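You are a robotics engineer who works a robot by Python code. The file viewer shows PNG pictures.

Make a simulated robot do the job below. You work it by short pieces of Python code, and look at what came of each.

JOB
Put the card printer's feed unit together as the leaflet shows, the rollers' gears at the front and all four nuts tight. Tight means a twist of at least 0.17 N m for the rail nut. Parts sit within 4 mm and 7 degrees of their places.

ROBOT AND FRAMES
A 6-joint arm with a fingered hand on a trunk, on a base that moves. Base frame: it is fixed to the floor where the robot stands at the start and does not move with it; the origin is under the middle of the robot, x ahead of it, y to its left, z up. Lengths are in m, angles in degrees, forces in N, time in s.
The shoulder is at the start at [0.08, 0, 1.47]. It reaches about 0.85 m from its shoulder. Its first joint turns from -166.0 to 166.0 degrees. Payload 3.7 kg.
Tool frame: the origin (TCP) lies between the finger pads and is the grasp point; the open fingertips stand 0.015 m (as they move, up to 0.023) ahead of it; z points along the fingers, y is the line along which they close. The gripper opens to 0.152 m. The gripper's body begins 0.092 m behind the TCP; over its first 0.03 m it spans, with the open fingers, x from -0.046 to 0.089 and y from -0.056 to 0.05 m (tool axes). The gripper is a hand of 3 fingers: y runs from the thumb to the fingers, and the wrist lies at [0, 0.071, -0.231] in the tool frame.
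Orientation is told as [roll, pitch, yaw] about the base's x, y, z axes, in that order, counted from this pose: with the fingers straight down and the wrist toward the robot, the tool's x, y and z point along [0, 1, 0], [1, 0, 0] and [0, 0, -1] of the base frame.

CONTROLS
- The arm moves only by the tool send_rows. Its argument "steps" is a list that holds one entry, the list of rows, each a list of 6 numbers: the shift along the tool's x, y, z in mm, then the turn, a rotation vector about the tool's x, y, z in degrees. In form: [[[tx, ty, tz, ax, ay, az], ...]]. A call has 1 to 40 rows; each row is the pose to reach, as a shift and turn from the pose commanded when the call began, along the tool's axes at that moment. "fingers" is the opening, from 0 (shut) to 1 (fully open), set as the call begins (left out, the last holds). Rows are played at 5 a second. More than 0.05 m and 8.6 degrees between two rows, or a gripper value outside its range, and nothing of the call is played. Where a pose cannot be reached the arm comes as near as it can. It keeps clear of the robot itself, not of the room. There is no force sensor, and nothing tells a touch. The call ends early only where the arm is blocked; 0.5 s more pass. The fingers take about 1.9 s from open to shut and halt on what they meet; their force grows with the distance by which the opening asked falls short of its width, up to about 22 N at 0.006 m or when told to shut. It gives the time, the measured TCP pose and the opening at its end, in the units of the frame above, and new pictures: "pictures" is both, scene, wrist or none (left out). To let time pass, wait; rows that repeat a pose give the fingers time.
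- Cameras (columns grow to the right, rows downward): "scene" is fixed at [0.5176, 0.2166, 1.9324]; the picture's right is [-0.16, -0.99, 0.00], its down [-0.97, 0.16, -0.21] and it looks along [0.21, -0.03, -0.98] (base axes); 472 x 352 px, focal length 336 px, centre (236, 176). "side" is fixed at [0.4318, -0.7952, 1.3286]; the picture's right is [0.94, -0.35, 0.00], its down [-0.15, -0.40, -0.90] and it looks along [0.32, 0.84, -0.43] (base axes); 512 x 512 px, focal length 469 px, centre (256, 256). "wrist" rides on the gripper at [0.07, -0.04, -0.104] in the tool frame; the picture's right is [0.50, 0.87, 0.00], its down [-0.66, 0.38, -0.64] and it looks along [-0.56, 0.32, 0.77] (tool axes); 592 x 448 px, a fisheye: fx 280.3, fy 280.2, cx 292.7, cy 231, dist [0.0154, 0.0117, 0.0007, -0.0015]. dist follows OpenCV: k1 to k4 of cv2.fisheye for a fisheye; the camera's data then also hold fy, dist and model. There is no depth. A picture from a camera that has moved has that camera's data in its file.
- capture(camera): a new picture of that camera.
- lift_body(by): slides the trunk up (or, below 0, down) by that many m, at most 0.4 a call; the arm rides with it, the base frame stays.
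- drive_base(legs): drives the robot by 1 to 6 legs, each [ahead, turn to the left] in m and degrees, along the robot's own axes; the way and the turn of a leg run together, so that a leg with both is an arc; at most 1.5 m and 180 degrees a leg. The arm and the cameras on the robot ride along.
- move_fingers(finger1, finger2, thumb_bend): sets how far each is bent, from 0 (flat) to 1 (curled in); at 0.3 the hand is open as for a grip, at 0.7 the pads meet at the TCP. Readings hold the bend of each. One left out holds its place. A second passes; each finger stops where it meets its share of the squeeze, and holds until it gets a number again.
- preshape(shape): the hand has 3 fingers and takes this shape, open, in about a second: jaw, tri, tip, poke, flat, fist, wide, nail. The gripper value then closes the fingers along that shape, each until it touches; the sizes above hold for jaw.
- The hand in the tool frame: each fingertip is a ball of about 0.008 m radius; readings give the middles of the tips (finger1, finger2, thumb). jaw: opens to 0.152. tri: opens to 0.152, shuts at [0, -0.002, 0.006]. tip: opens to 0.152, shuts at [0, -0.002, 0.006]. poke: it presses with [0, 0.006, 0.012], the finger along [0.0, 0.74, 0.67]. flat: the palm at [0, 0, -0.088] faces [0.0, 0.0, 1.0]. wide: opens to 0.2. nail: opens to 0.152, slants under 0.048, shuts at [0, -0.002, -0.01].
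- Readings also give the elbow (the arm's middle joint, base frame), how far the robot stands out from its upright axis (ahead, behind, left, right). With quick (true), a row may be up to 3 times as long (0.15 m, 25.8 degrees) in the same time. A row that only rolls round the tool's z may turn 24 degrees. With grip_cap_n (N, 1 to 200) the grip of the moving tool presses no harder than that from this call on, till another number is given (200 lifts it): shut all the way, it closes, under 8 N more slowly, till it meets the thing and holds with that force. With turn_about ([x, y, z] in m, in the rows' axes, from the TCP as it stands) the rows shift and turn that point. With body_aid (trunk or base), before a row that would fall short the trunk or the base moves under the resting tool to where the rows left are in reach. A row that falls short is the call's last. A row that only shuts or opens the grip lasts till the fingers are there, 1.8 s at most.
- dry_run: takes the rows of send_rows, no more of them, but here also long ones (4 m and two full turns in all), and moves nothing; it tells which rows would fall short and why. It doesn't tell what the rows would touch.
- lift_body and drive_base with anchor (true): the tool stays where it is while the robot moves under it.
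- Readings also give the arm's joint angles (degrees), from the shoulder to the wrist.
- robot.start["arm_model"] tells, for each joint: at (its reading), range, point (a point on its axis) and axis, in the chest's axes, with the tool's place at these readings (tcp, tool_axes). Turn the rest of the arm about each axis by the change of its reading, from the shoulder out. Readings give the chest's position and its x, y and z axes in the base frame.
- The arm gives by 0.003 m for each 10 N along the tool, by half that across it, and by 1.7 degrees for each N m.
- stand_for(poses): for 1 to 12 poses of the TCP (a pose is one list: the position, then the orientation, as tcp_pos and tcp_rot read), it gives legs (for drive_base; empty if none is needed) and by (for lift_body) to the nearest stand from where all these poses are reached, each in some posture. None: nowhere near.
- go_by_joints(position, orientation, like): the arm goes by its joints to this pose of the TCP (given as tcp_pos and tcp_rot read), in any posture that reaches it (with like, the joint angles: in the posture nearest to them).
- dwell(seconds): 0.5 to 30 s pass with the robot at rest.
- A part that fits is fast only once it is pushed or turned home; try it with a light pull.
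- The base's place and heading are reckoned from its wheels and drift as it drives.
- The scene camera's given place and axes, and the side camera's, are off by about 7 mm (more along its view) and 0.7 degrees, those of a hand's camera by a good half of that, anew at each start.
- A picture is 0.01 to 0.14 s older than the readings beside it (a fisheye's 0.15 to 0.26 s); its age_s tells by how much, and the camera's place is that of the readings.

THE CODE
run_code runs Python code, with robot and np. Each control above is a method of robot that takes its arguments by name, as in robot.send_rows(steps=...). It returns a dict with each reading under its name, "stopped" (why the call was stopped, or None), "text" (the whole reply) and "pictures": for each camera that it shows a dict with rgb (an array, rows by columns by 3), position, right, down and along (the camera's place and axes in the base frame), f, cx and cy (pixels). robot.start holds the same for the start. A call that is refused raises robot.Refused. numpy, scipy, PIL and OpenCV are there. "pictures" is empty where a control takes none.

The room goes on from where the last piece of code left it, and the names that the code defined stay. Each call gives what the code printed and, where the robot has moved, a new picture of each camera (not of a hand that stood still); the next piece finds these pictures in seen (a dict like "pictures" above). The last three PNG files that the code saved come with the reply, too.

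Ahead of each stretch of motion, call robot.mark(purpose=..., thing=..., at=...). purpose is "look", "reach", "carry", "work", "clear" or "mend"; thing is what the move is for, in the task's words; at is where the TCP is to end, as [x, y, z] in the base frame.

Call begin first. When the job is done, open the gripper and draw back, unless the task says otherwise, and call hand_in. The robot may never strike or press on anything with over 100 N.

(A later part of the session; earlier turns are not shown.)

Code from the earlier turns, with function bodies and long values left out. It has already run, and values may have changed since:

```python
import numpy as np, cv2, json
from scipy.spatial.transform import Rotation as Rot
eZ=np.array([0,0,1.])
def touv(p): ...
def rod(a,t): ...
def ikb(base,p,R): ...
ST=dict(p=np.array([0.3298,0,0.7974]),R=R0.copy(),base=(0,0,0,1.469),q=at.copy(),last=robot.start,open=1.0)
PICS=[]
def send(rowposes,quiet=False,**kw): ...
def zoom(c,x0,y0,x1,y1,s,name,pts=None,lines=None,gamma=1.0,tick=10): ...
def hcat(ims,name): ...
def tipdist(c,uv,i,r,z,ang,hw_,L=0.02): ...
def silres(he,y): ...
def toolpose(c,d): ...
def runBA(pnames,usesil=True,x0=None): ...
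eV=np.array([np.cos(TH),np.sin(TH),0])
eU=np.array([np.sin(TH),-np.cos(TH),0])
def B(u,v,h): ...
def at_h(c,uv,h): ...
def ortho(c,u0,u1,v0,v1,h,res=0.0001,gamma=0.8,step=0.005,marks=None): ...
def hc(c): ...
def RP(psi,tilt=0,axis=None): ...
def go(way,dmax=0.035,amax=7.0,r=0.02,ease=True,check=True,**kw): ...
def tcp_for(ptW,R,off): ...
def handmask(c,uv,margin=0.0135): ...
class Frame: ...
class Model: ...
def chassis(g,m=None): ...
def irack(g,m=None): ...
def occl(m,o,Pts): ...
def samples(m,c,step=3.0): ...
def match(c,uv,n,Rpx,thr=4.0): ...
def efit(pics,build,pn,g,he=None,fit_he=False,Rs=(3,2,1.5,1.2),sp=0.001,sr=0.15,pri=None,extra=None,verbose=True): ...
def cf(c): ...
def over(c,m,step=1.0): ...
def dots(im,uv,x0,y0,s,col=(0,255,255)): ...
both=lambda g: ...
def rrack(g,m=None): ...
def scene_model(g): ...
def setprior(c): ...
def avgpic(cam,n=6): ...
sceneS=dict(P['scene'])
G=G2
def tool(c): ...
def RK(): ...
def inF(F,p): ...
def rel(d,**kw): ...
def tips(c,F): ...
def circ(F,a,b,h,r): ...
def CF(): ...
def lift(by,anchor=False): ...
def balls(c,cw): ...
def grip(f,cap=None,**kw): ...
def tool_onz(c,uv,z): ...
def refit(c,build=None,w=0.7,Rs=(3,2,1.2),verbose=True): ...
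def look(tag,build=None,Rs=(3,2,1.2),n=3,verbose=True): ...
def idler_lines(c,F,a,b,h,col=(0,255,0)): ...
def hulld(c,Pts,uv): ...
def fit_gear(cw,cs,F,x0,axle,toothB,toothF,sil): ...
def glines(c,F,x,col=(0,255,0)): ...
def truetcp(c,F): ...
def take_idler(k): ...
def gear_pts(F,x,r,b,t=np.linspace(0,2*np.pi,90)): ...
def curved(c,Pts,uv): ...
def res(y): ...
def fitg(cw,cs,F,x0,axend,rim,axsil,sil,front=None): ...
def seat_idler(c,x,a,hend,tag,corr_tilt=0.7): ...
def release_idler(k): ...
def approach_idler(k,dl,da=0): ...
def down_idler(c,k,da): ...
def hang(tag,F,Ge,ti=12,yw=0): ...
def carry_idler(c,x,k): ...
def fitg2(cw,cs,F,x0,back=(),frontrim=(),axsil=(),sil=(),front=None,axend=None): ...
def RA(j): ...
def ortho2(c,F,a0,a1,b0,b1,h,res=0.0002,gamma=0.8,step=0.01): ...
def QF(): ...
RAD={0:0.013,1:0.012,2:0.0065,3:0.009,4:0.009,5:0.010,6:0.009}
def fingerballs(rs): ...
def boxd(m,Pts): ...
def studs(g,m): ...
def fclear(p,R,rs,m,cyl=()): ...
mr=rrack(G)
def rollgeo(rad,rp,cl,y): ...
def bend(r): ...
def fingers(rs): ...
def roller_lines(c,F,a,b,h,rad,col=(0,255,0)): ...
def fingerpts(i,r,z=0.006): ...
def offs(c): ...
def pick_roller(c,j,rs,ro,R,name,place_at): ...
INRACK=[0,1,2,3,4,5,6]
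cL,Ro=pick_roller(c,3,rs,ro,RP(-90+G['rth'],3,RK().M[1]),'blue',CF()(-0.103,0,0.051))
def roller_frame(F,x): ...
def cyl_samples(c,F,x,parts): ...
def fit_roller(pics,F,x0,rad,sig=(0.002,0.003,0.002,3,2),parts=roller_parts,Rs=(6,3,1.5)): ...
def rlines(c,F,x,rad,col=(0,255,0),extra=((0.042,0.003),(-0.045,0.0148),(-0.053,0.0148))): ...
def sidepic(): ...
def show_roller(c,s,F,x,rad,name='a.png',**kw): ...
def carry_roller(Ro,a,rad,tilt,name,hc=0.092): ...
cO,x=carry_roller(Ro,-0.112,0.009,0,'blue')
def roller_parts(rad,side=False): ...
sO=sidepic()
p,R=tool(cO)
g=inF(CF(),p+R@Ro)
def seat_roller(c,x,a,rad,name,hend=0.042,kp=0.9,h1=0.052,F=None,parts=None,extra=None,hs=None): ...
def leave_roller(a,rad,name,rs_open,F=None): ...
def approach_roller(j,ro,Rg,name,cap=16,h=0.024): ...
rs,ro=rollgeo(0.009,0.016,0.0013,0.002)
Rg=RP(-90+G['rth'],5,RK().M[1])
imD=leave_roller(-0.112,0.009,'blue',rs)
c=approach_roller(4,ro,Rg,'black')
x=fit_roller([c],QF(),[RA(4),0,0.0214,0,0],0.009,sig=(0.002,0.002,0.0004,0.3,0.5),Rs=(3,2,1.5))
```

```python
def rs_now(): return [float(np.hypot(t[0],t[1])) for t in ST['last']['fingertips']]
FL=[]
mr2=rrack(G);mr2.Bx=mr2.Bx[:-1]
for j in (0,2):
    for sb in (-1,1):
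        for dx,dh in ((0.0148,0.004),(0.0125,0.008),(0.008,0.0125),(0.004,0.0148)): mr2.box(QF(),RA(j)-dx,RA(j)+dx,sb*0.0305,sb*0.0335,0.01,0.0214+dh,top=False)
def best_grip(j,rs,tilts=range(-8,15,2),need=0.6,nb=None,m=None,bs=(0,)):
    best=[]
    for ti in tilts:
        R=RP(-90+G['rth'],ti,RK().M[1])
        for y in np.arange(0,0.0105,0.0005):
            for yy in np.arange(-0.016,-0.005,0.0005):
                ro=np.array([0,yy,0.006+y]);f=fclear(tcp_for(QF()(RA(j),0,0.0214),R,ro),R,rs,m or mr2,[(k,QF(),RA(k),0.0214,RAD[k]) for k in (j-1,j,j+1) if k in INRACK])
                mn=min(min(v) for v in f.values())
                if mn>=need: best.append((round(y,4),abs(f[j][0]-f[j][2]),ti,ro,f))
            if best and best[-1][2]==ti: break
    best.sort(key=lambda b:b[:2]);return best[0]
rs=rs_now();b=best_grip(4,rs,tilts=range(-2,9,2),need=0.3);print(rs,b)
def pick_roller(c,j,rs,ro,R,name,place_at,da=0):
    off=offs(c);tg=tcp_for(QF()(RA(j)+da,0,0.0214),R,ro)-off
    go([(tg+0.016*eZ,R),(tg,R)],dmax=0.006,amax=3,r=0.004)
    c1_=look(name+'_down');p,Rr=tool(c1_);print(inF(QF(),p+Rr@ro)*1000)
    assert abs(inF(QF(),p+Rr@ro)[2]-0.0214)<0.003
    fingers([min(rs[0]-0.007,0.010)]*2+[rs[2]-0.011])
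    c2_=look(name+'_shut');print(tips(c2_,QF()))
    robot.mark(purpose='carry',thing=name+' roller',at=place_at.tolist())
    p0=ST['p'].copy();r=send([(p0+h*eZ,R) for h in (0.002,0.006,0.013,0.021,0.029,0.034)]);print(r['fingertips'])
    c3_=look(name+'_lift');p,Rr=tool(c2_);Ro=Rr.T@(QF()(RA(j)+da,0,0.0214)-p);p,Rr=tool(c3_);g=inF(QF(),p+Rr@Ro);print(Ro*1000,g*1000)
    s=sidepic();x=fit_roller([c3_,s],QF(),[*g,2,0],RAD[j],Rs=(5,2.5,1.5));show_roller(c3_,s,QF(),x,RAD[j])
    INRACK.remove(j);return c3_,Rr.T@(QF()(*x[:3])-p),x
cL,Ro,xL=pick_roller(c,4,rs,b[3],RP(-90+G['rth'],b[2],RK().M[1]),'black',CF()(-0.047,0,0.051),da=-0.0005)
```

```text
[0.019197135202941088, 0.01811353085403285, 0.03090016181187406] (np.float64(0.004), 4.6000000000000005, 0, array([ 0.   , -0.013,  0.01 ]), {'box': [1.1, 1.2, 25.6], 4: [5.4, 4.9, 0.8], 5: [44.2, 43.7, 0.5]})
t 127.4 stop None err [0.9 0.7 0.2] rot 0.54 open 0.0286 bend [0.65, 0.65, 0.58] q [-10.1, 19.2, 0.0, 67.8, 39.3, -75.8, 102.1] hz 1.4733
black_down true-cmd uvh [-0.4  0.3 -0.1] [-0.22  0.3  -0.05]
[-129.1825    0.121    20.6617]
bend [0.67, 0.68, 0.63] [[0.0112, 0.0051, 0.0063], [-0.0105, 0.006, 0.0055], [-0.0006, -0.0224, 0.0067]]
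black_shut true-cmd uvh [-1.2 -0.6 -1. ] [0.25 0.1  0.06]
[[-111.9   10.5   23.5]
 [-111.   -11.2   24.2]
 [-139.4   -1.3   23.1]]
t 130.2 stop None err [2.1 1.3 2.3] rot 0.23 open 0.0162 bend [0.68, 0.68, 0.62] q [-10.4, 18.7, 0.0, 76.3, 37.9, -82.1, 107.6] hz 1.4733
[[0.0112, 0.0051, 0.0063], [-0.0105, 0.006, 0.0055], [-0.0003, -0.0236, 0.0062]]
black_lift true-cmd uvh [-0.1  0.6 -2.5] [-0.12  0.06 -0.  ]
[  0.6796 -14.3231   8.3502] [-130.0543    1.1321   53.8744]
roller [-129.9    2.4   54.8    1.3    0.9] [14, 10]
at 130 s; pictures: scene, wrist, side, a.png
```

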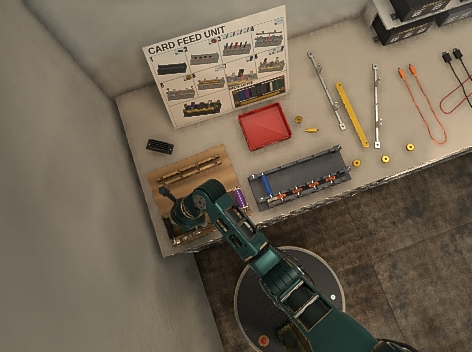

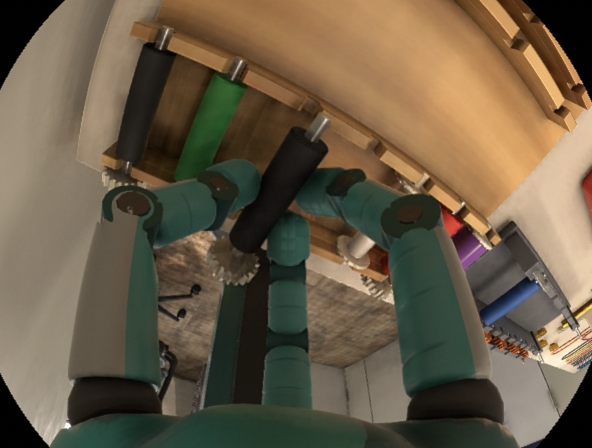

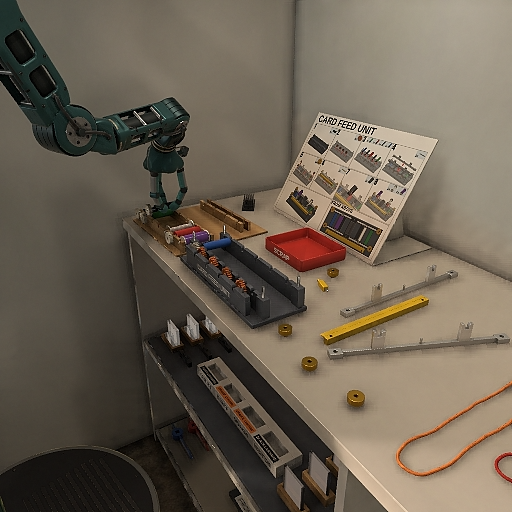

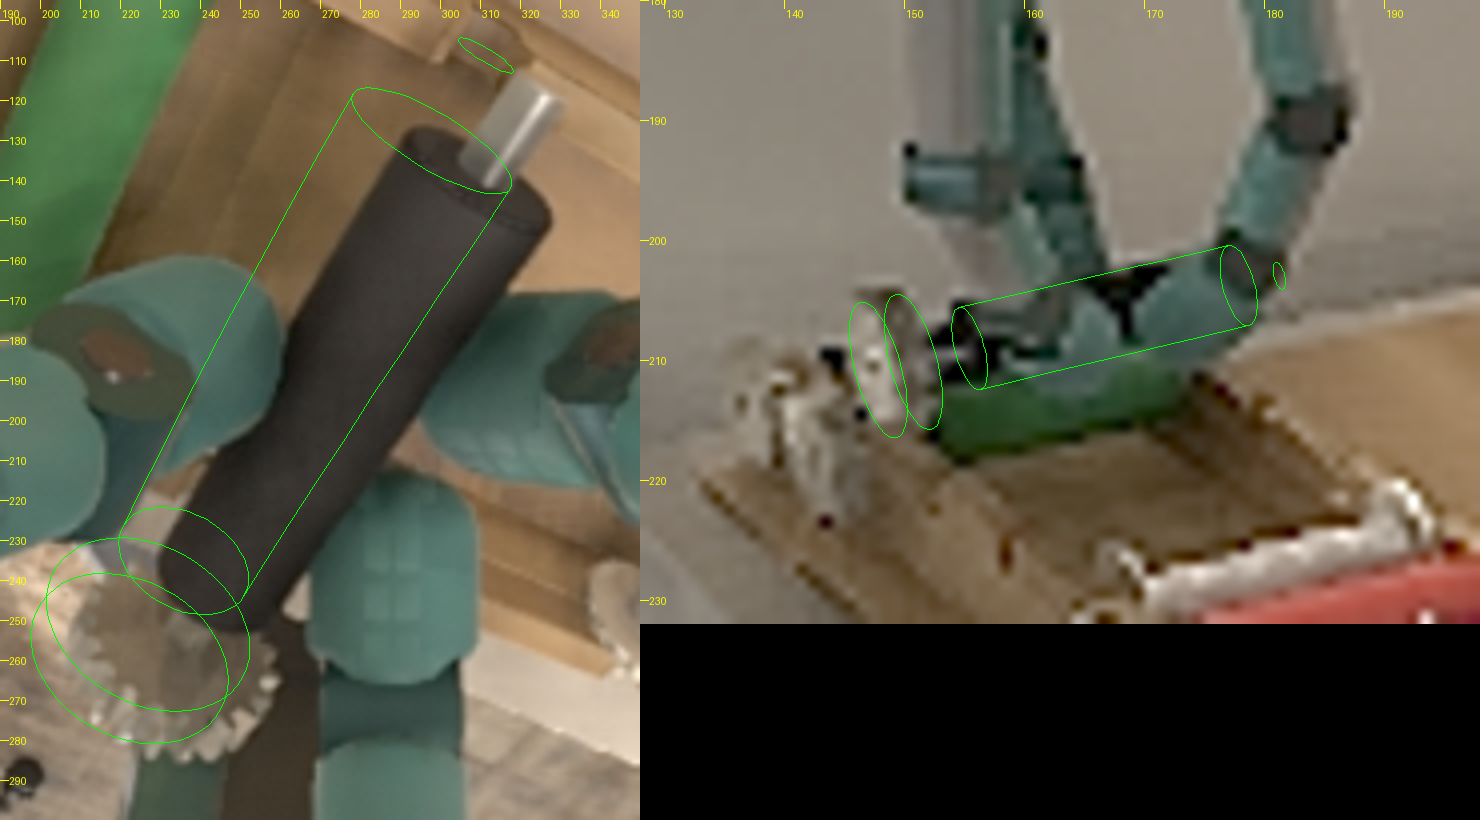

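```python
def held_roller(c,F,rad,z0=0.008,x0=0.0,**kw):
    t=np.array(c['last']['fingertips']);ro=np.array([x0,((t[0,1]+t[1,1])/2+t[2,1])/2,z0]);p,R=tool(c);g=inF(F,p+R@ro);s=sidepic()
    x=fit_roller([c,s],F,[*g,1,0],rad,Rs=(5,2.5,1.5),**kw);Ro=R.T@(F(*x[:3])-p);print('Ro',Ro*1000);return s,x,Ro
s,x,Ro=held_roller(cL,QF(),0.009);show_roller(cL,s,QF(),x,0.009,'b.png')
cO,x=carry_roller(Ro,-0.056,0.009,-4,'black')
```

```text
roller [-123.3   -0.6   51.8   -0.2   -0.1] [53, 9]
Ro [-1.0455 -7.5393 10.3842]
t 133.4 stop None err [ 0.5 -1.8 -1.5] rot 0.31 open 0.0162 bend [0.68, 0.68, 0.62] q [30.9, 21.4, 0.0, 75.3, 35.5, -107.3, 77.3] hz 1.4733
black_over true-cmd uvh [-1.6  0.4  0.5] [-0.01  0.43  0.18]
[-56.6438   0.8398  66.5755]
roller [-56.5   0.8  66.4  -0.5   0. ] [47, 10]
at 133 s; pictures: scene, wrist, side, b.png, a.png
```

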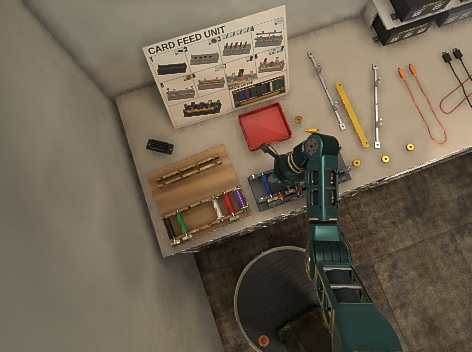

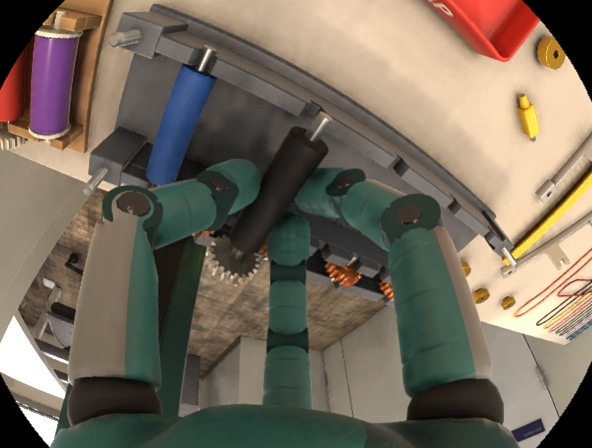

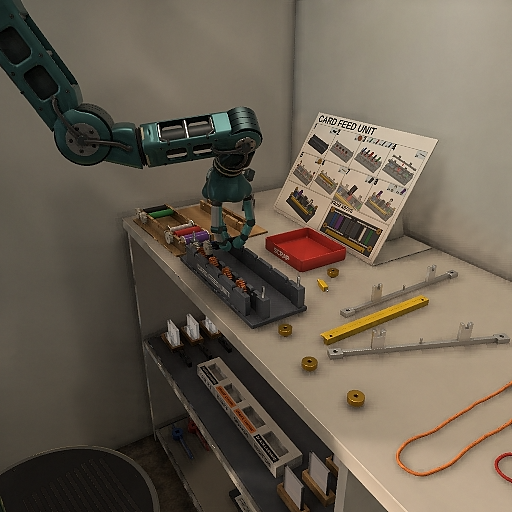

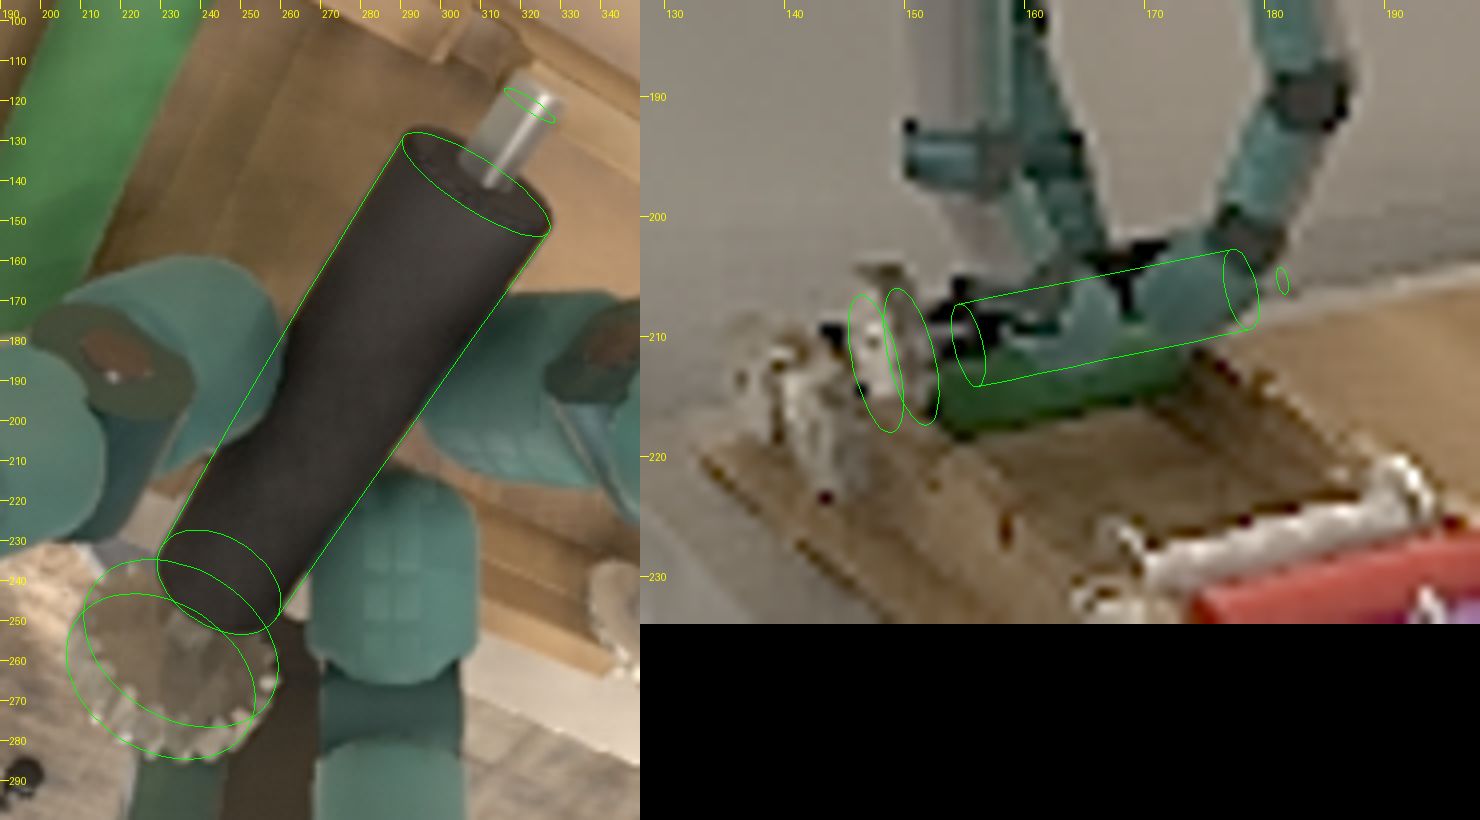

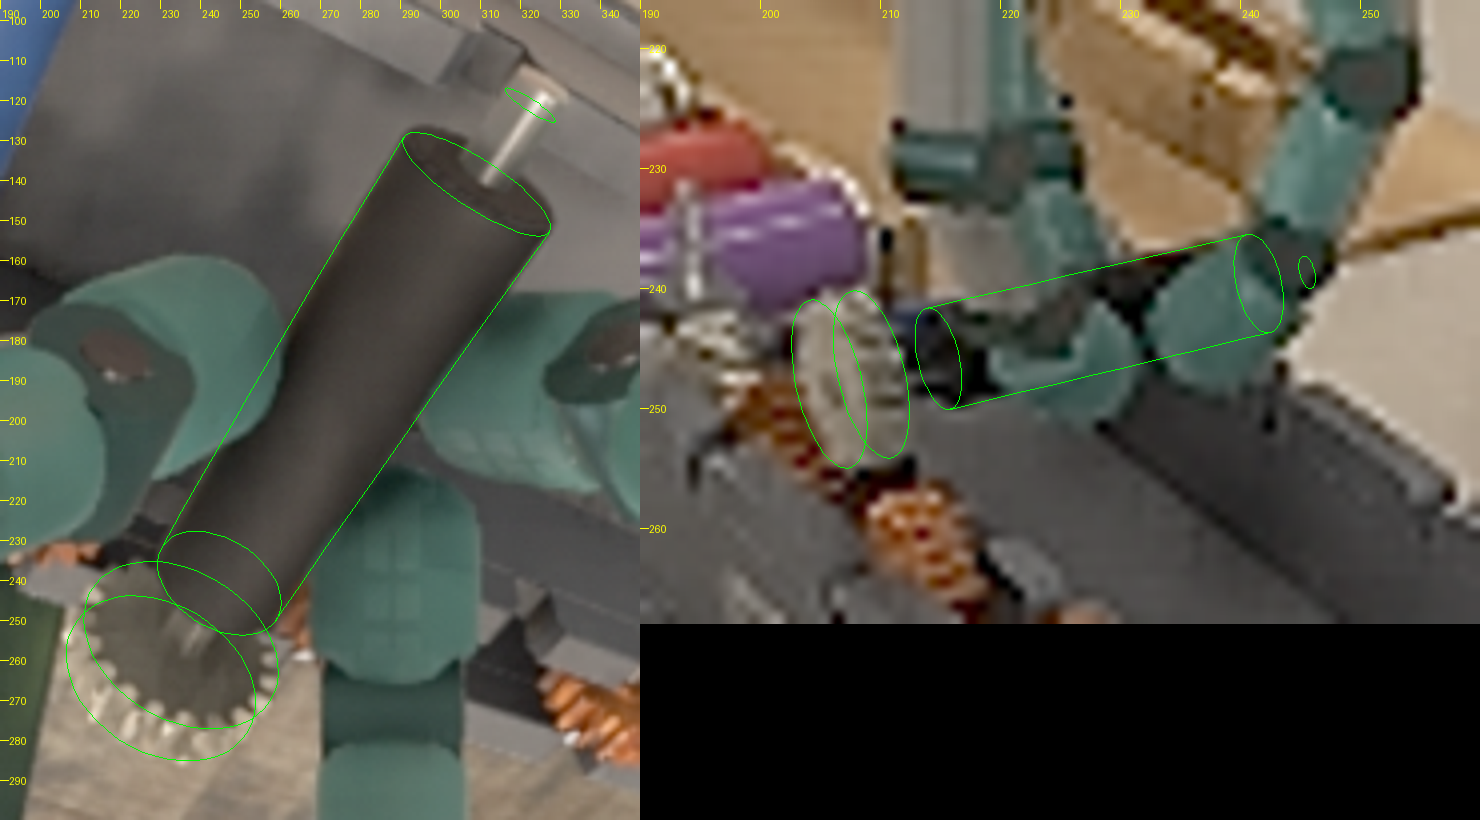

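```python
c,x=seat_roller(cO,x,-0.056,0.009,'black',hend=0.0425)
```

```text
t 134.6 stop None err [ 1.3 -1.3 -0.8] rot 0.13 open 0.0162 bend [0.68, 0.68, 0.62] q [30.9, 21.0, 0.0, 72.8, 34.9, -104.6, 75.3] hz 1.4733
black_a true-cmd uvh [-1.3  0.2  1.3] [-0.    0.21  0.23]
roller [-55.8  -0.3  52.5   0.   -0.2] [47, 8]
t 135.9 stop None err [ 1.6 -0.1 -0.8] rot 0.08 open 0.0175 bend [0.67, 0.67, 0.63] q [30.8, 21.2, 0.0, 70.4, 34.6, -102.7, 74.1] hz 1.4734
black_b true-cmd uvh [-1.1  0.2 -0.6] [0.27 0.19 0.2 ]
roller [-55.2  -1.1  39.4  -0.9  -1.2] [42, 8]
at 136 s; pictures: scene, wrist, side, a.png
```

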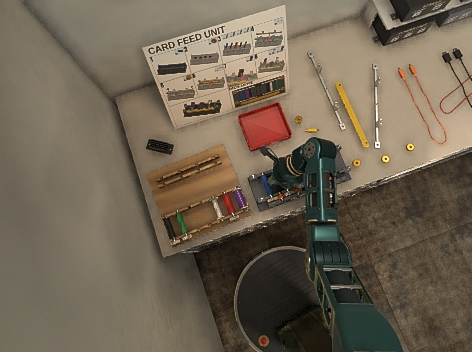

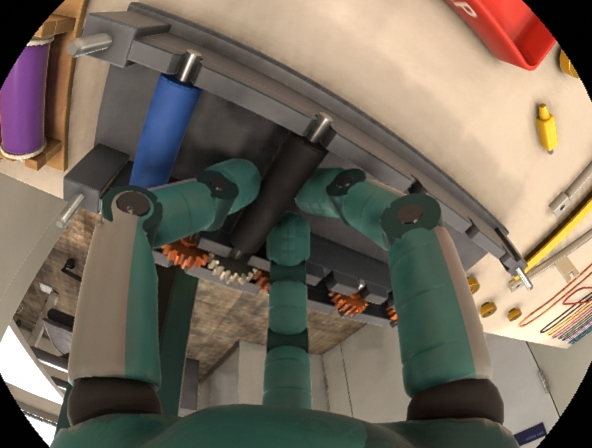

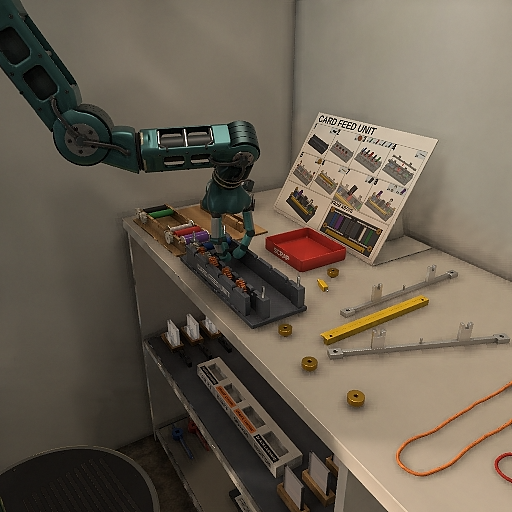

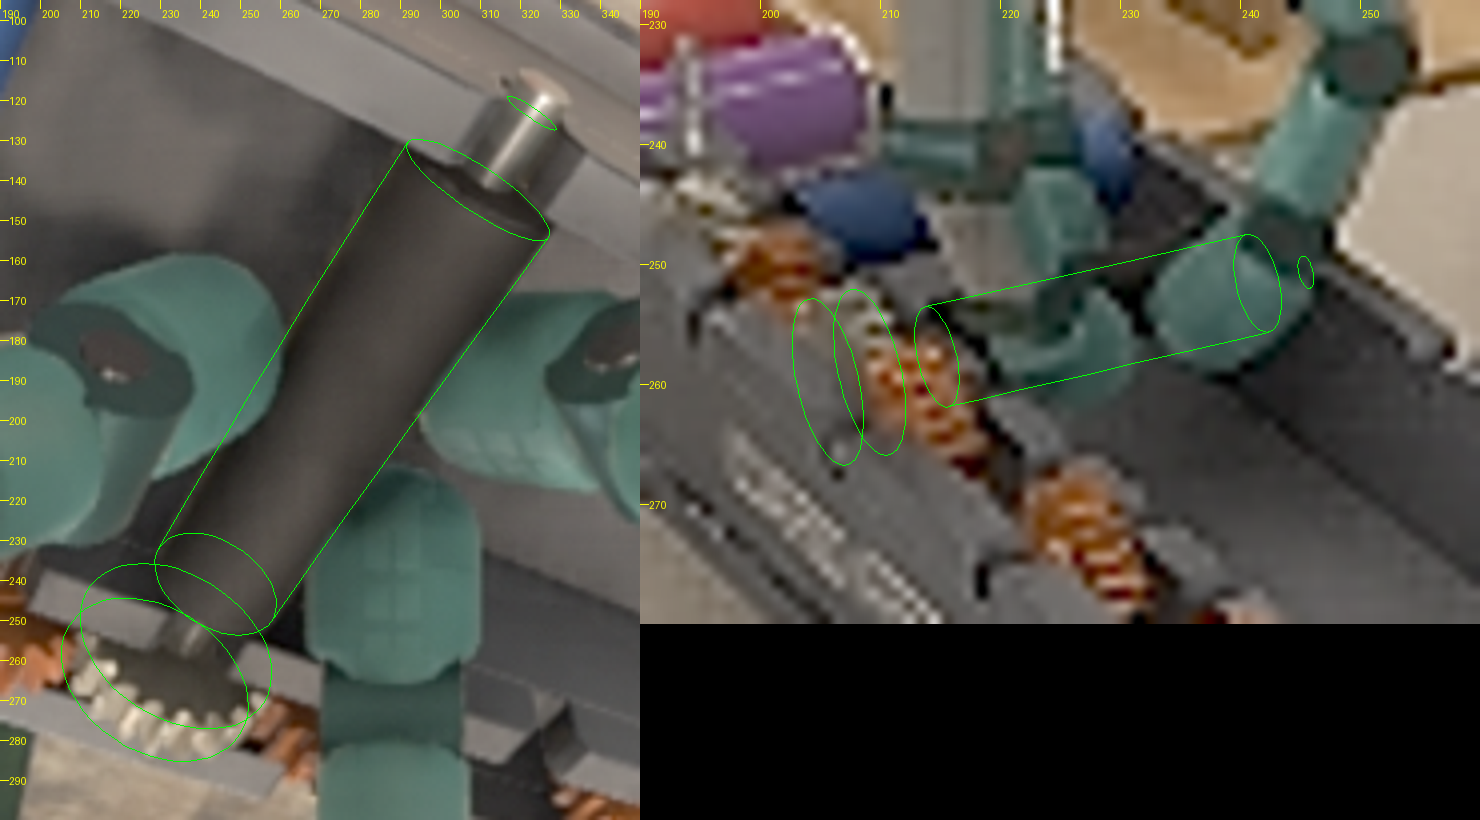

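```python
imD=leave_roller(-0.056,0.009,'black',(0.0155,0.0155,0.0295))
rs=rs_now();print(rs)
Rg=RP(-90+G['rth'],3,RK().M[1]);ro=np.array([0,-0.012,0.0095])
c=approach_roller(5,ro,Rg,'green')
x=fit_roller([c],QF(),[RA(5),0,0.0214,0,0],0.010,sig=(0.002,0.002,0.0004,0.3,0.5),Rs=(3,2,1.5))
rs=rs_now();b=best_grip(5,rs,tilts=range(0,9,2),need=0.0);print(rs,b)
hcat([imD,zoom(c,180,70,380,280,3.6,None,gamma=0.6,lines=rlines(c,QF(),x,0.010))],'a.png')
```

```text
bend [0.66, 0.66, 0.58] [[0.012, 0.0067, 0.0075], [-0.0134, 0.0075, 0.0073], [0.0003, -0.034, 0.0067]]
t 138.5 stop None err [ 1.4  1.1 -1.6] rot 0.22 open 0.0256 bend [0.67, 0.66, 0.58] q [31.6, 21.3, 0.0, 79.0, 40.1, -110.1, 81.8] hz 1.4733
black_done true-cmd uvh [-1.7  1.1 -1.3] [ 0.35 -0.05  0.2 ]
roller [-55.    0.4  37.8  -2.9  -0.7] [70]
[0.014785127662620976, 0.014749237268414933, 0.030700162866017504]
t 141.5 stop None err [ 1.4  0.8 -0.5] rot 0.12 open 0.0256 bend [0.67, 0.66, 0.58] q [-14.2, 20.7, 0.0, 69.7, 40.7, -75.1, 107.1] hz 1.4733
green_low true-cmd uvh [-0.9  0.7 -0.4] [ 0.14  0.06 -0.12]
[[0.0128, 0.0074, 0.006], [-0.0127, 0.0075, 0.0058], [0.0001, -0.0307, 0.006]] [-170.0187   -0.2071   44.7453]
roller [-171.9    0.3   21.5   -0.1   -0.3] [34]
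[0.014785127662620976, 0.014749237268414933, 0.030700162866017504] (np.float64(0.0025), 0.30000000000000004, 2, array([ 0.    , -0.0115,  0.0085]), {'box': [-0.0, 0.0, 25.5], 5: [0.6, 0.5, 0.9], 6: [41.5, 41.5, 0.4]})
at 141 s; pictures: scene, wrist, side, a.png
```

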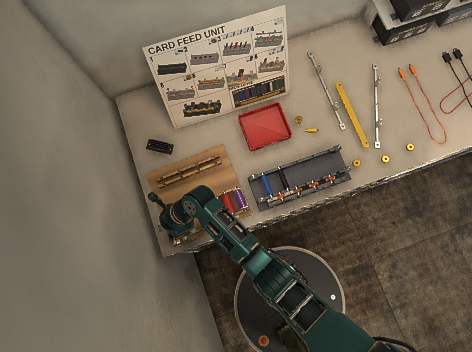

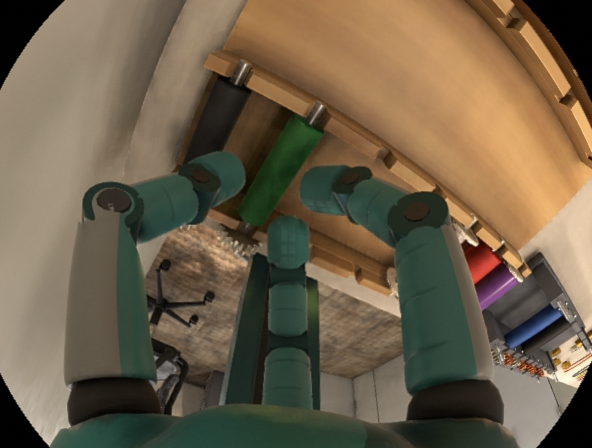

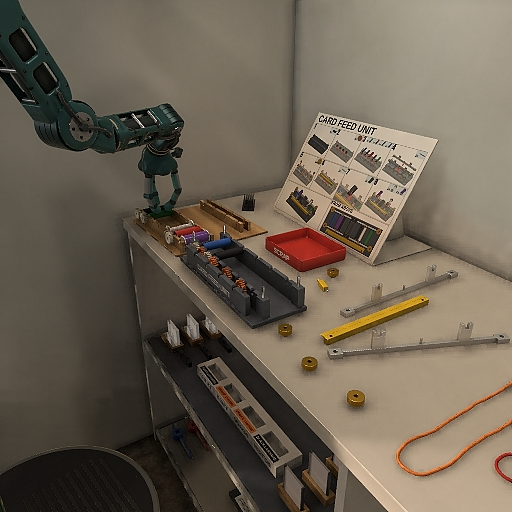

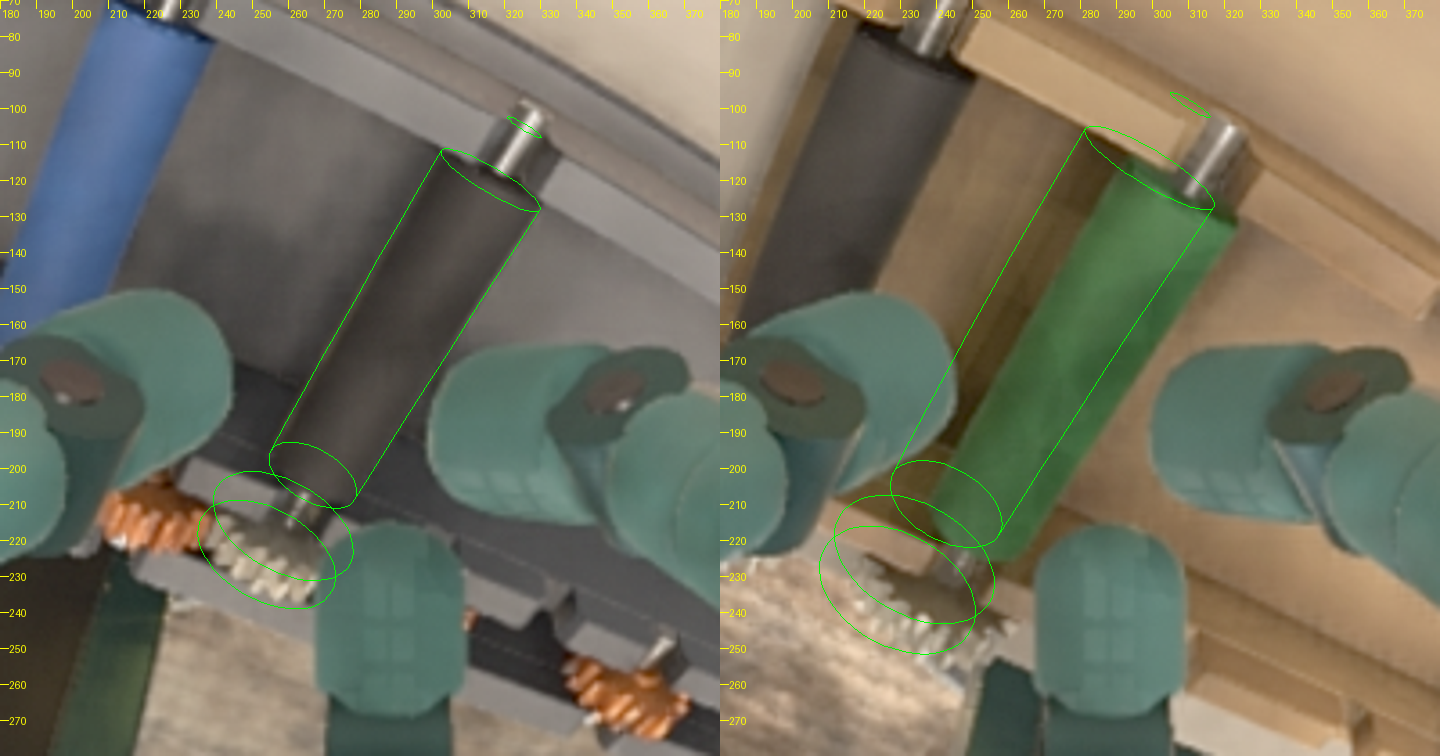

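```python
def fixedfit(build,pn,g,Rs=(3,2,1.2)):
    s=sidepic();sc=avgpic('scene',6);sc['d']=sceneS['d'];out=[]
    for k in (s,sc): k['d0']=k['d'].copy()
    def ex(gg,dd,h): return np.concatenate([(dd[i]-k['d0'])/np.r_[[1e-5]*3,[1e-3]*3] for i,k in enumerate((s,sc))])
    g2,_=efit([s,sc],build,pn,g,Rs=Rs,extra=ex,verbose=False);print({k:round(float(g2[k]-g[k])*(1 if k.endswith('th') else 1000),2) for k in pn});return g2
fixedfit(chassis,['cu','cv','cth'],G)
g2=fixedfit(lambda g:rrack(g,irack(g)),['ru','rv','rth'],dict(G,ru=G['ru']+0.004))
c['d']=c['d0'].copy()
g3,_=efit([c],scene_model,['ru','rv','rth'],g2,Rs=(4,2,1.2),sp=0.001,sr=0.15)
print([(k,round(g3[k]-G[k],4)) for k in ('ru','rv','rth')]);G=g3;print(offs(c)*1000)
x=fit_roller([c],QF(),[RA(5),0,0.0214,0,0],0.010,sig=(0.002,0.002,0.0004,0.3,0.5),Rs=(3,2,1.5))
im=zoom(c,130,20,520,300,3.2,None,gamma=0.7,lines=rlines(c,QF(),x,0.010));dots(im,over(c,scene_model(G)),130,20,3.2).save('a.png')
```

```text
{'cu': -0.15, 'cv': 0.04, 'cth': -0.03}
{'ru': -1.75, 'rv': 0.35, 'rth': 0.31}
green_low n 528 mad 0.27 d [ 0.3 -2.   1.1] [-0.01  0.01  0.22]
[('ru', np.float64(0.0041)), ('rv', np.float64(0.0)), ('rth', np.float64(0.4904))]
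[ 0.0417 -0.1884 -1.0508]
roller [-171.6    1.7   21.3   -0.     0.2] [51]
at 141 s; pictures: a.png
```

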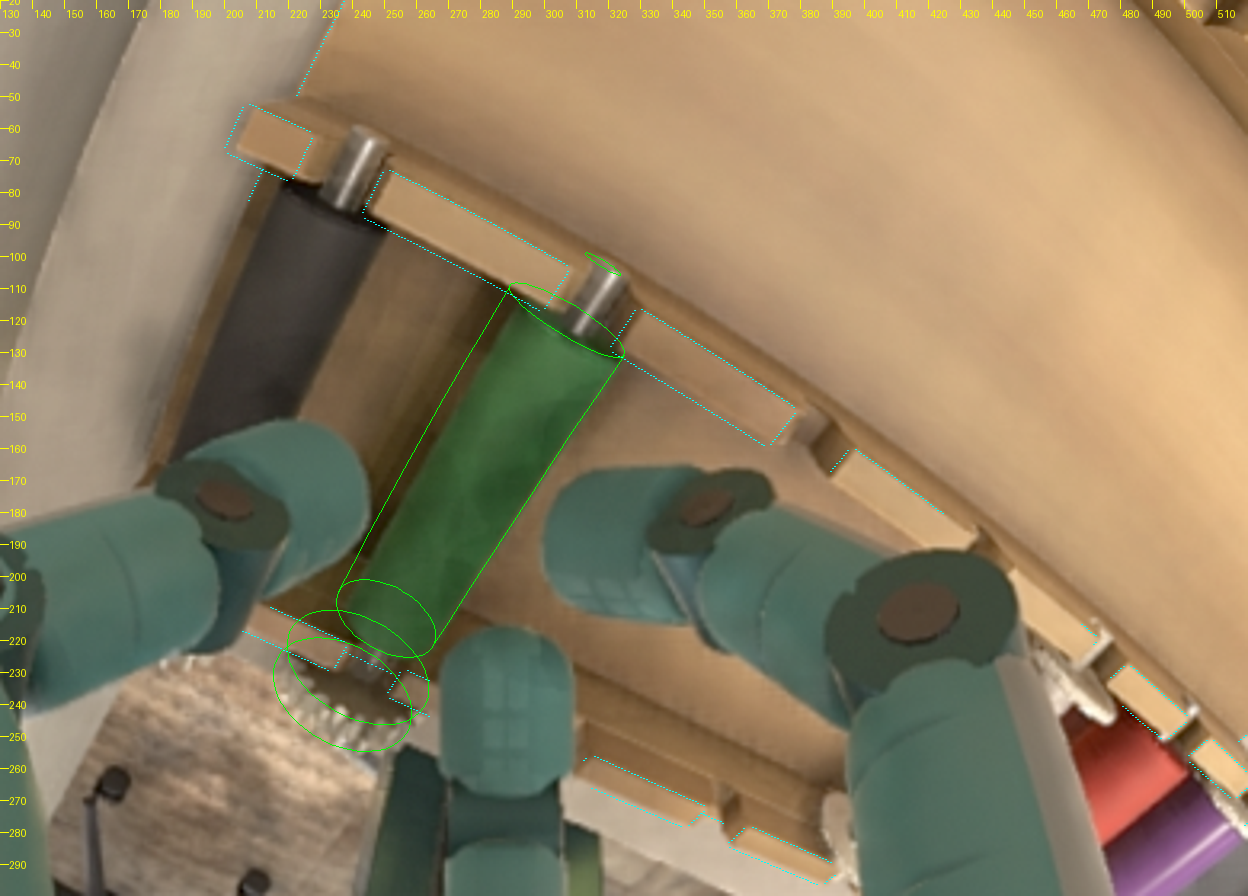

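```python
RAD[5]=0.009
g3,_=efit([c],lambda g:rrack(g,chassis(g)),['ru','rv','rth'],dict(G,ru=G['ru']+0.001),Rs=(3,2,1.2),sp=0.001,sr=0.15);G=g3
x=fit_roller([c],QF(),[RA(5),0,0.0214,0,0],0.009,sig=(0.002,0.002,0.0004,0.3,0.5),Rs=(3,2,1.5));print(offs(c)*1000)
def mkmr2():
    m=rrack(G);m.Bx=m.Bx[:-1]
    for j in (0,2):
        if j in INRACK:
            for sb in (-1,1):
                for dx,dh in ((0.0148,0.004),(0.0125,0.008),(0.008,0.0125),(0.004,0.0148)): m.box(QF(),RA(j)-dx,RA(j)+dx,sb*0.0305,sb*0.0335,0.01,0.0214+dh,top=False)
    return m
mr2=mkmr2()
def pick_roller(c,j,rs,ro,R,name,place_at,da=0,close=(0.008,0.009)):
    off=offs(c);tg=tcp_for(QF()(RA(j)+da,0,0.0214),R,ro)-off
    print(fclear(tg+off,R,rs,mr2,[(k,QF(),RA(k),0.0214,RAD[k]) for k in (j-1,j,j+1) if k in INRACK]))
    go([(tg+0.016*eZ,R),(tg,R)],dmax=0.006,amax=3,r=0.004)
    c1_=look(name+'_down');p,Rr=tool(c1_);print(inF(QF(),p+Rr@ro)*1000)
    assert abs(inF(QF(),p+Rr@ro)[2]-0.0214)<0.003
    fingers([max(rs[0]-close[0],0.007)]*2+[rs[2]-close[1]])
    robot.mark(purpose='carry',thing=name+' roller',at=place_at.tolist())
    p0=ST['p'].copy();r=send([(p0+h*eZ,R) for h in (0.002,0.006,0.013,0.021,0.029,0.034)]);print(r['fingertips'])
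    c3_=look(name+'_lift');s,x,Ro=held_roller(c3_,QF(),RAD[j]);show_roller(c3_,s,QF(),x,RAD[j],'b.png')
    INRACK.remove(j);return c3_,Ro,x
cL,Ro,xL=pick_roller(c,5,rs,np.array([0,-0.0117,0.0088]),RP(-90+G['rth'],2,RK().M[1]),'green',CF()(0.12,0,0.051),da=x[0]-RA(5),close=(0.007,0.010))
```

```text
green_low n 445 mad 0.32 d [ 0.2 -1.1  1.5] [-0.01 -0.01  0.21]
roller [-171.5    0.7   21.3   -0.    -0.1] [73]
[-0.0941  0.7051 -0.6467]
{'box': [0.2, 0.2, 25.6], 5: [1.1, 1.1, 2.4], 6: [41.0, 41.0, 0.2]}
t 142.9 stop None err [ 1.2  0.6 -1.3] rot 0.16 open 0.0256 bend [0.67, 0.66, 0.58] q [-14.1, 21.6, 0.0, 63.5, 40.9, -71.8, 103.0] hz 1.4733
green_down true-cmd uvh [ 0.2  3.1 -3.7] [ 0.84 -0.3  -0.17]
[-170.3776    3.2155   18.2717]
Traceback (most recent call last):
  File "code76", line 24, in <module>
    cL,Ro,xL=pick_roller(c,5,rs,np.array([0,-0.0117,0.0088]),RP(-90+G['rth'],2,RK().M[1]),'green',CF()(0.12,0,0.051),da=x[0]-RA(5),close=(0.007,0.010))
             ~~~~~~~~~~~^^^^^^^^^^^^^^^^^^^^^^^^^^^^^^^^^^^^^^^^^^^^^^^^^^^^^^^^^^^^^^^^^^^^^^^^^^^^^^^^^^^^^^^^^^^^^^^^^^^^^^^^^^^^^^^^^^^^^^^^^^^^^^^
  File "code76", line 18, in pick_roller
    assert abs(inF(QF(),p+Rr@ro)[2]-0.0214)<0.003
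           ^^^^^^^^^^^^^^^^^^^^^^^^^^^^^^^^^^^^^^
AssertionError
at 143 s; pictures: scene, wrist, side
```

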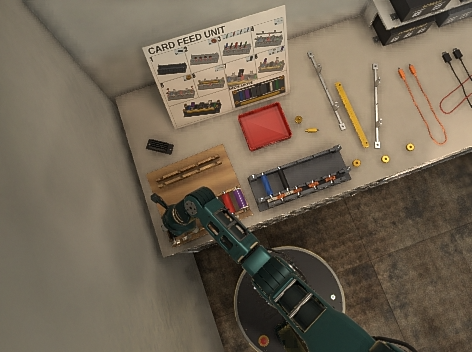

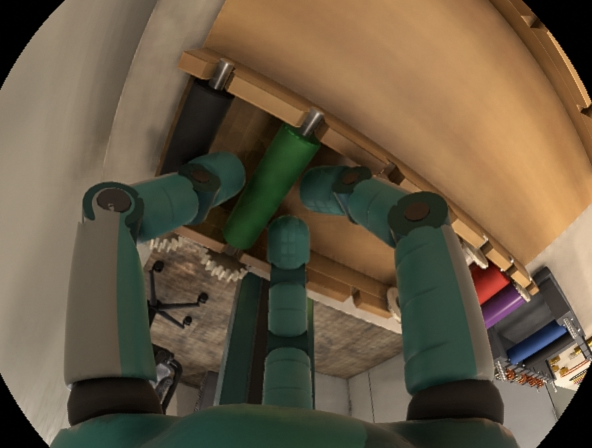

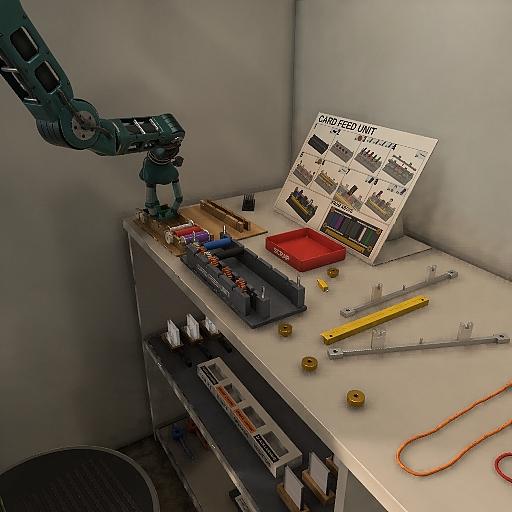

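```python
def refit(c,build=None,w=0.6,Rs=(3,2,1.2),verbose=True,sp=0.0005,sr=0.05):
    p,R=toolpose(c,np.zeros(6));dd=np.r_[c['cp']-p,np.degrees(Rot.from_matrix(c['cR']@R.T).as_rotvec())]
    if np.linalg.norm(dd[:3])>0.0035 or np.linalg.norm(dd[3:])>0.6: w=0;Rs=(4,)+tuple(Rs)
    c['d0']=w*dd*np.r_[1,1,1,.5,.5,.5];c['d']=c['d0'].copy()
    efit([c],build or scene_model,[],G,Rs=Rs,sp=sp,sr=sr,verbose=False)
    p,R=tool(c)
    if verbose: print(c['tag'],'true-cmd uvh',(np.array([eU,eV,eZ])@(p-c['cp'])*1000).round(1),np.degrees(np.array([eU,eV,eZ])@Rot.from_matrix(R@c['cR'].T).as_rotvec()).round(2))
    return c
refit(PICS[-1])
def close_lift(j,rs,name,place_at,close):
    fingers([max(rs[0]-close[0],0.007)]*2+[rs[2]-close[1]])
    robot.mark(purpose='carry',thing=name+' roller',at=place_at.tolist())
    p0=ST['p'].copy();r=send([(p0+h*eZ,ST['R']) for h in (0.002,0.006,0.013,0.021,0.029,0.034)]);print(r['fingertips'])
    c3_=look(name+'_lift');s,x,Ro=held_roller(c3_,QF(),RAD[j]);show_roller(c3_,s,QF(),x,RAD[j],'b.png')
    INRACK.remove(j);return c3_,Ro,x
cL,Ro,xL=close_lift(5,rs,'green',CF()(0.12,0,0.051),(0.007,0.010))
rs2=rs_now();mc=studs(G,chassis(G))
for ti in (-12,-16,-20,-24):
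    R=RP(-90,ti);p=tcp_for(CF()(0.112,0,0.0415),R,Ro);print(ti,fclear(p,R,rs2,mc),fclear(p,R,(0.016,0.016,0.031),mc),ikb(ST['base'],p,R).round(0))
```

```text
green_down true-cmd uvh [ 0.3  2.8 -3.6] [0.3  0.05 0.04]
bend [0.69, 0.69, 0.63] [[0.0071, 0.005, 0.0085], [-0.007, 0.0049, 0.007], [0.0004, -0.0243, 0.008]]
t 145.7 stop None err [0.7 0.4 0.4] rot 0.23 open 0.015 bend [0.69, 0.69, 0.63] q [-14.2, 20.5, 0.0, 72.6, 39.5, -77.9, 108.4] hz 1.4742
[[0.0071, 0.005, 0.0085], [-0.007, 0.0049, 0.007], [0.0004, -0.0243, 0.008]]
green_lift true-cmd uvh [ 0.5  0.  -2.3] [0.12 0.11 0.16]
roller [-167.9    0.4   51.9   -0.4    0.1] [55, 11]
Ro [ 0.4477 -9.2595 10.521 ]
-12 {'box': [2.7, 2.2, 24.2]} {'box': [-0.2, -0.7, 24.1]} [ 46.  35.   0.  47.  23. -99.  55.]
-16 {'box': [4.7, 4.3, 23.8]} {'box': [1.6, 1.1, 23.2]} [ 44.  33.   0.  52.  20. -98.  57.]
-20 {'box': [6.9, 6.5, 23.6]} {'box': [3.5, 3.1, 21.7]} [ 42.  30.   0.  57.  17. -98.  59.]
-24 {'box': [8.9, 8.4, 22.9]} {'box': [5.5, 5.0, 20.1]} [ 41.  28.   0.  60.  14. -96.  61.]
at 146 s; pictures: scene, wrist, side, b.png
```

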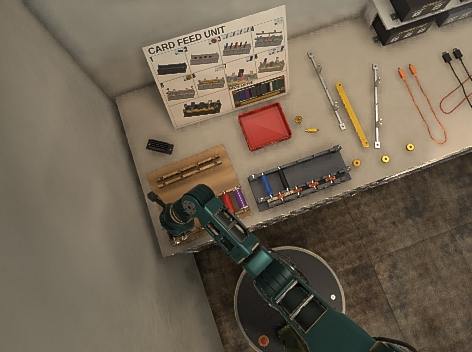

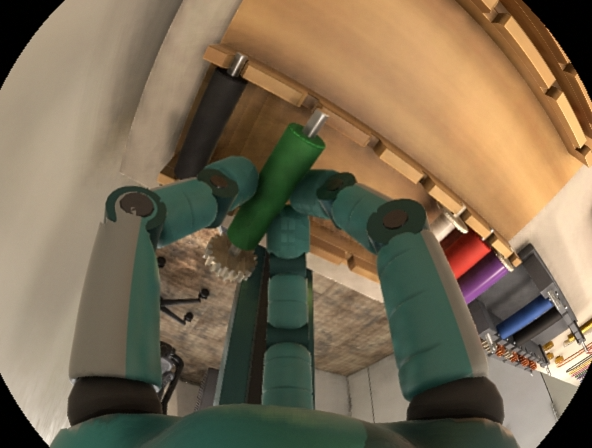

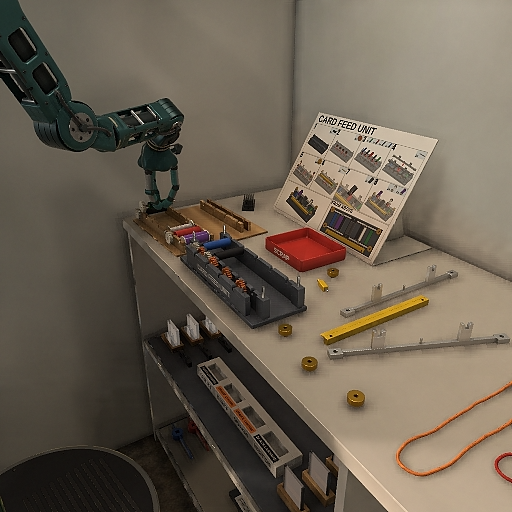

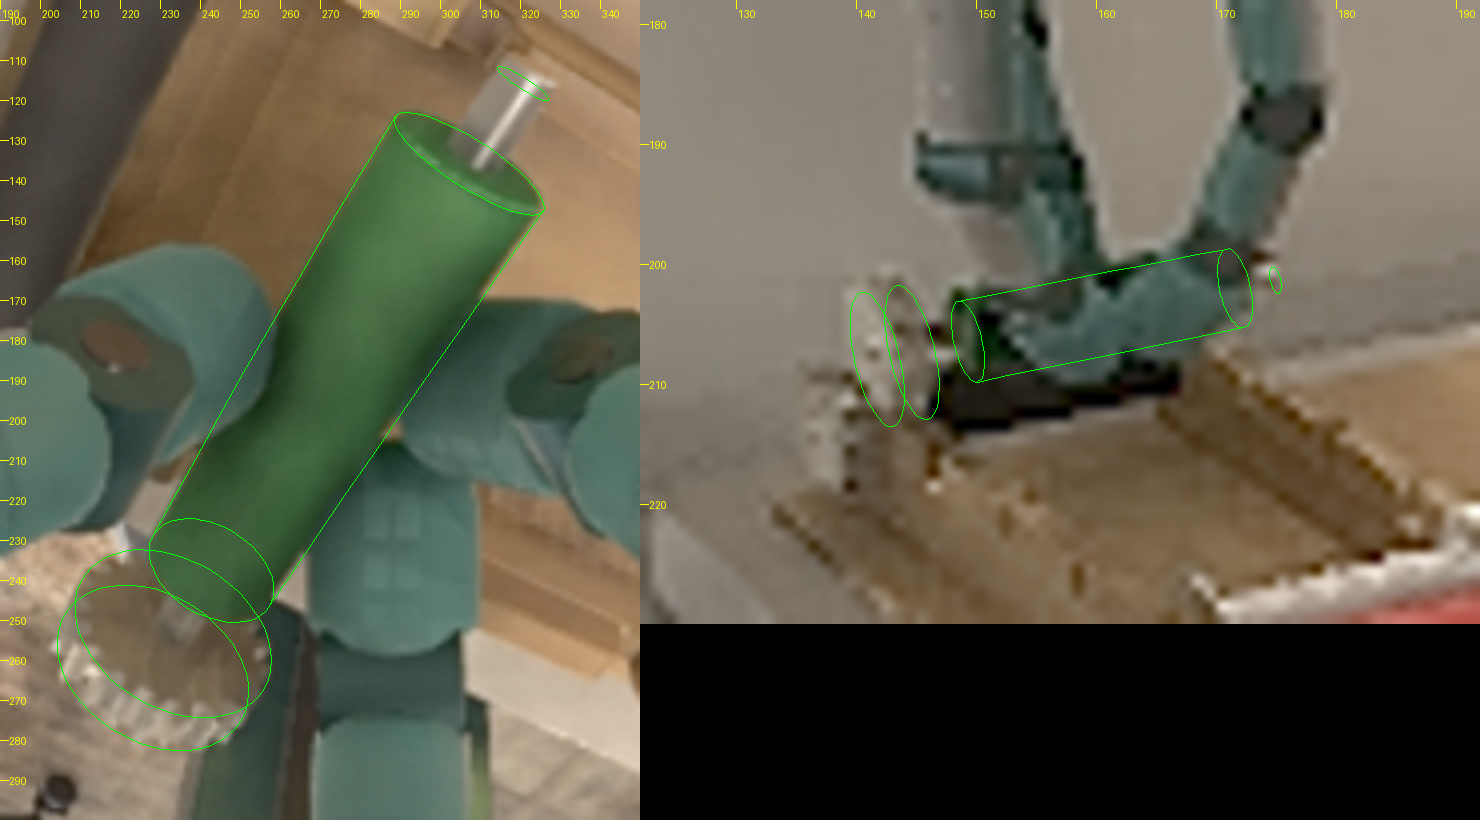

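```python
cO,x=carry_roller(Ro,0.112,0.009,-20,'green')
```

```text
t 150.3 stop None err [ 0.   0.2 -0.3] rot 0.33 open 0.015 bend [0.69, 0.69, 0.63] q [42.6, 29.6, 0.0, 63.3, 17.5, -103.3, 60.4] hz 1.4742
green_over true-cmd uvh [-0.3 -0.9  0.6] [0.12 0.19 0.22]
[112.6868  -0.4267  66.5973]
roller [113.1  -1.2  65.5  -1.3  -1.1] [50, 6]
at 150 s; pictures: scene, wrist, side, a.png
```

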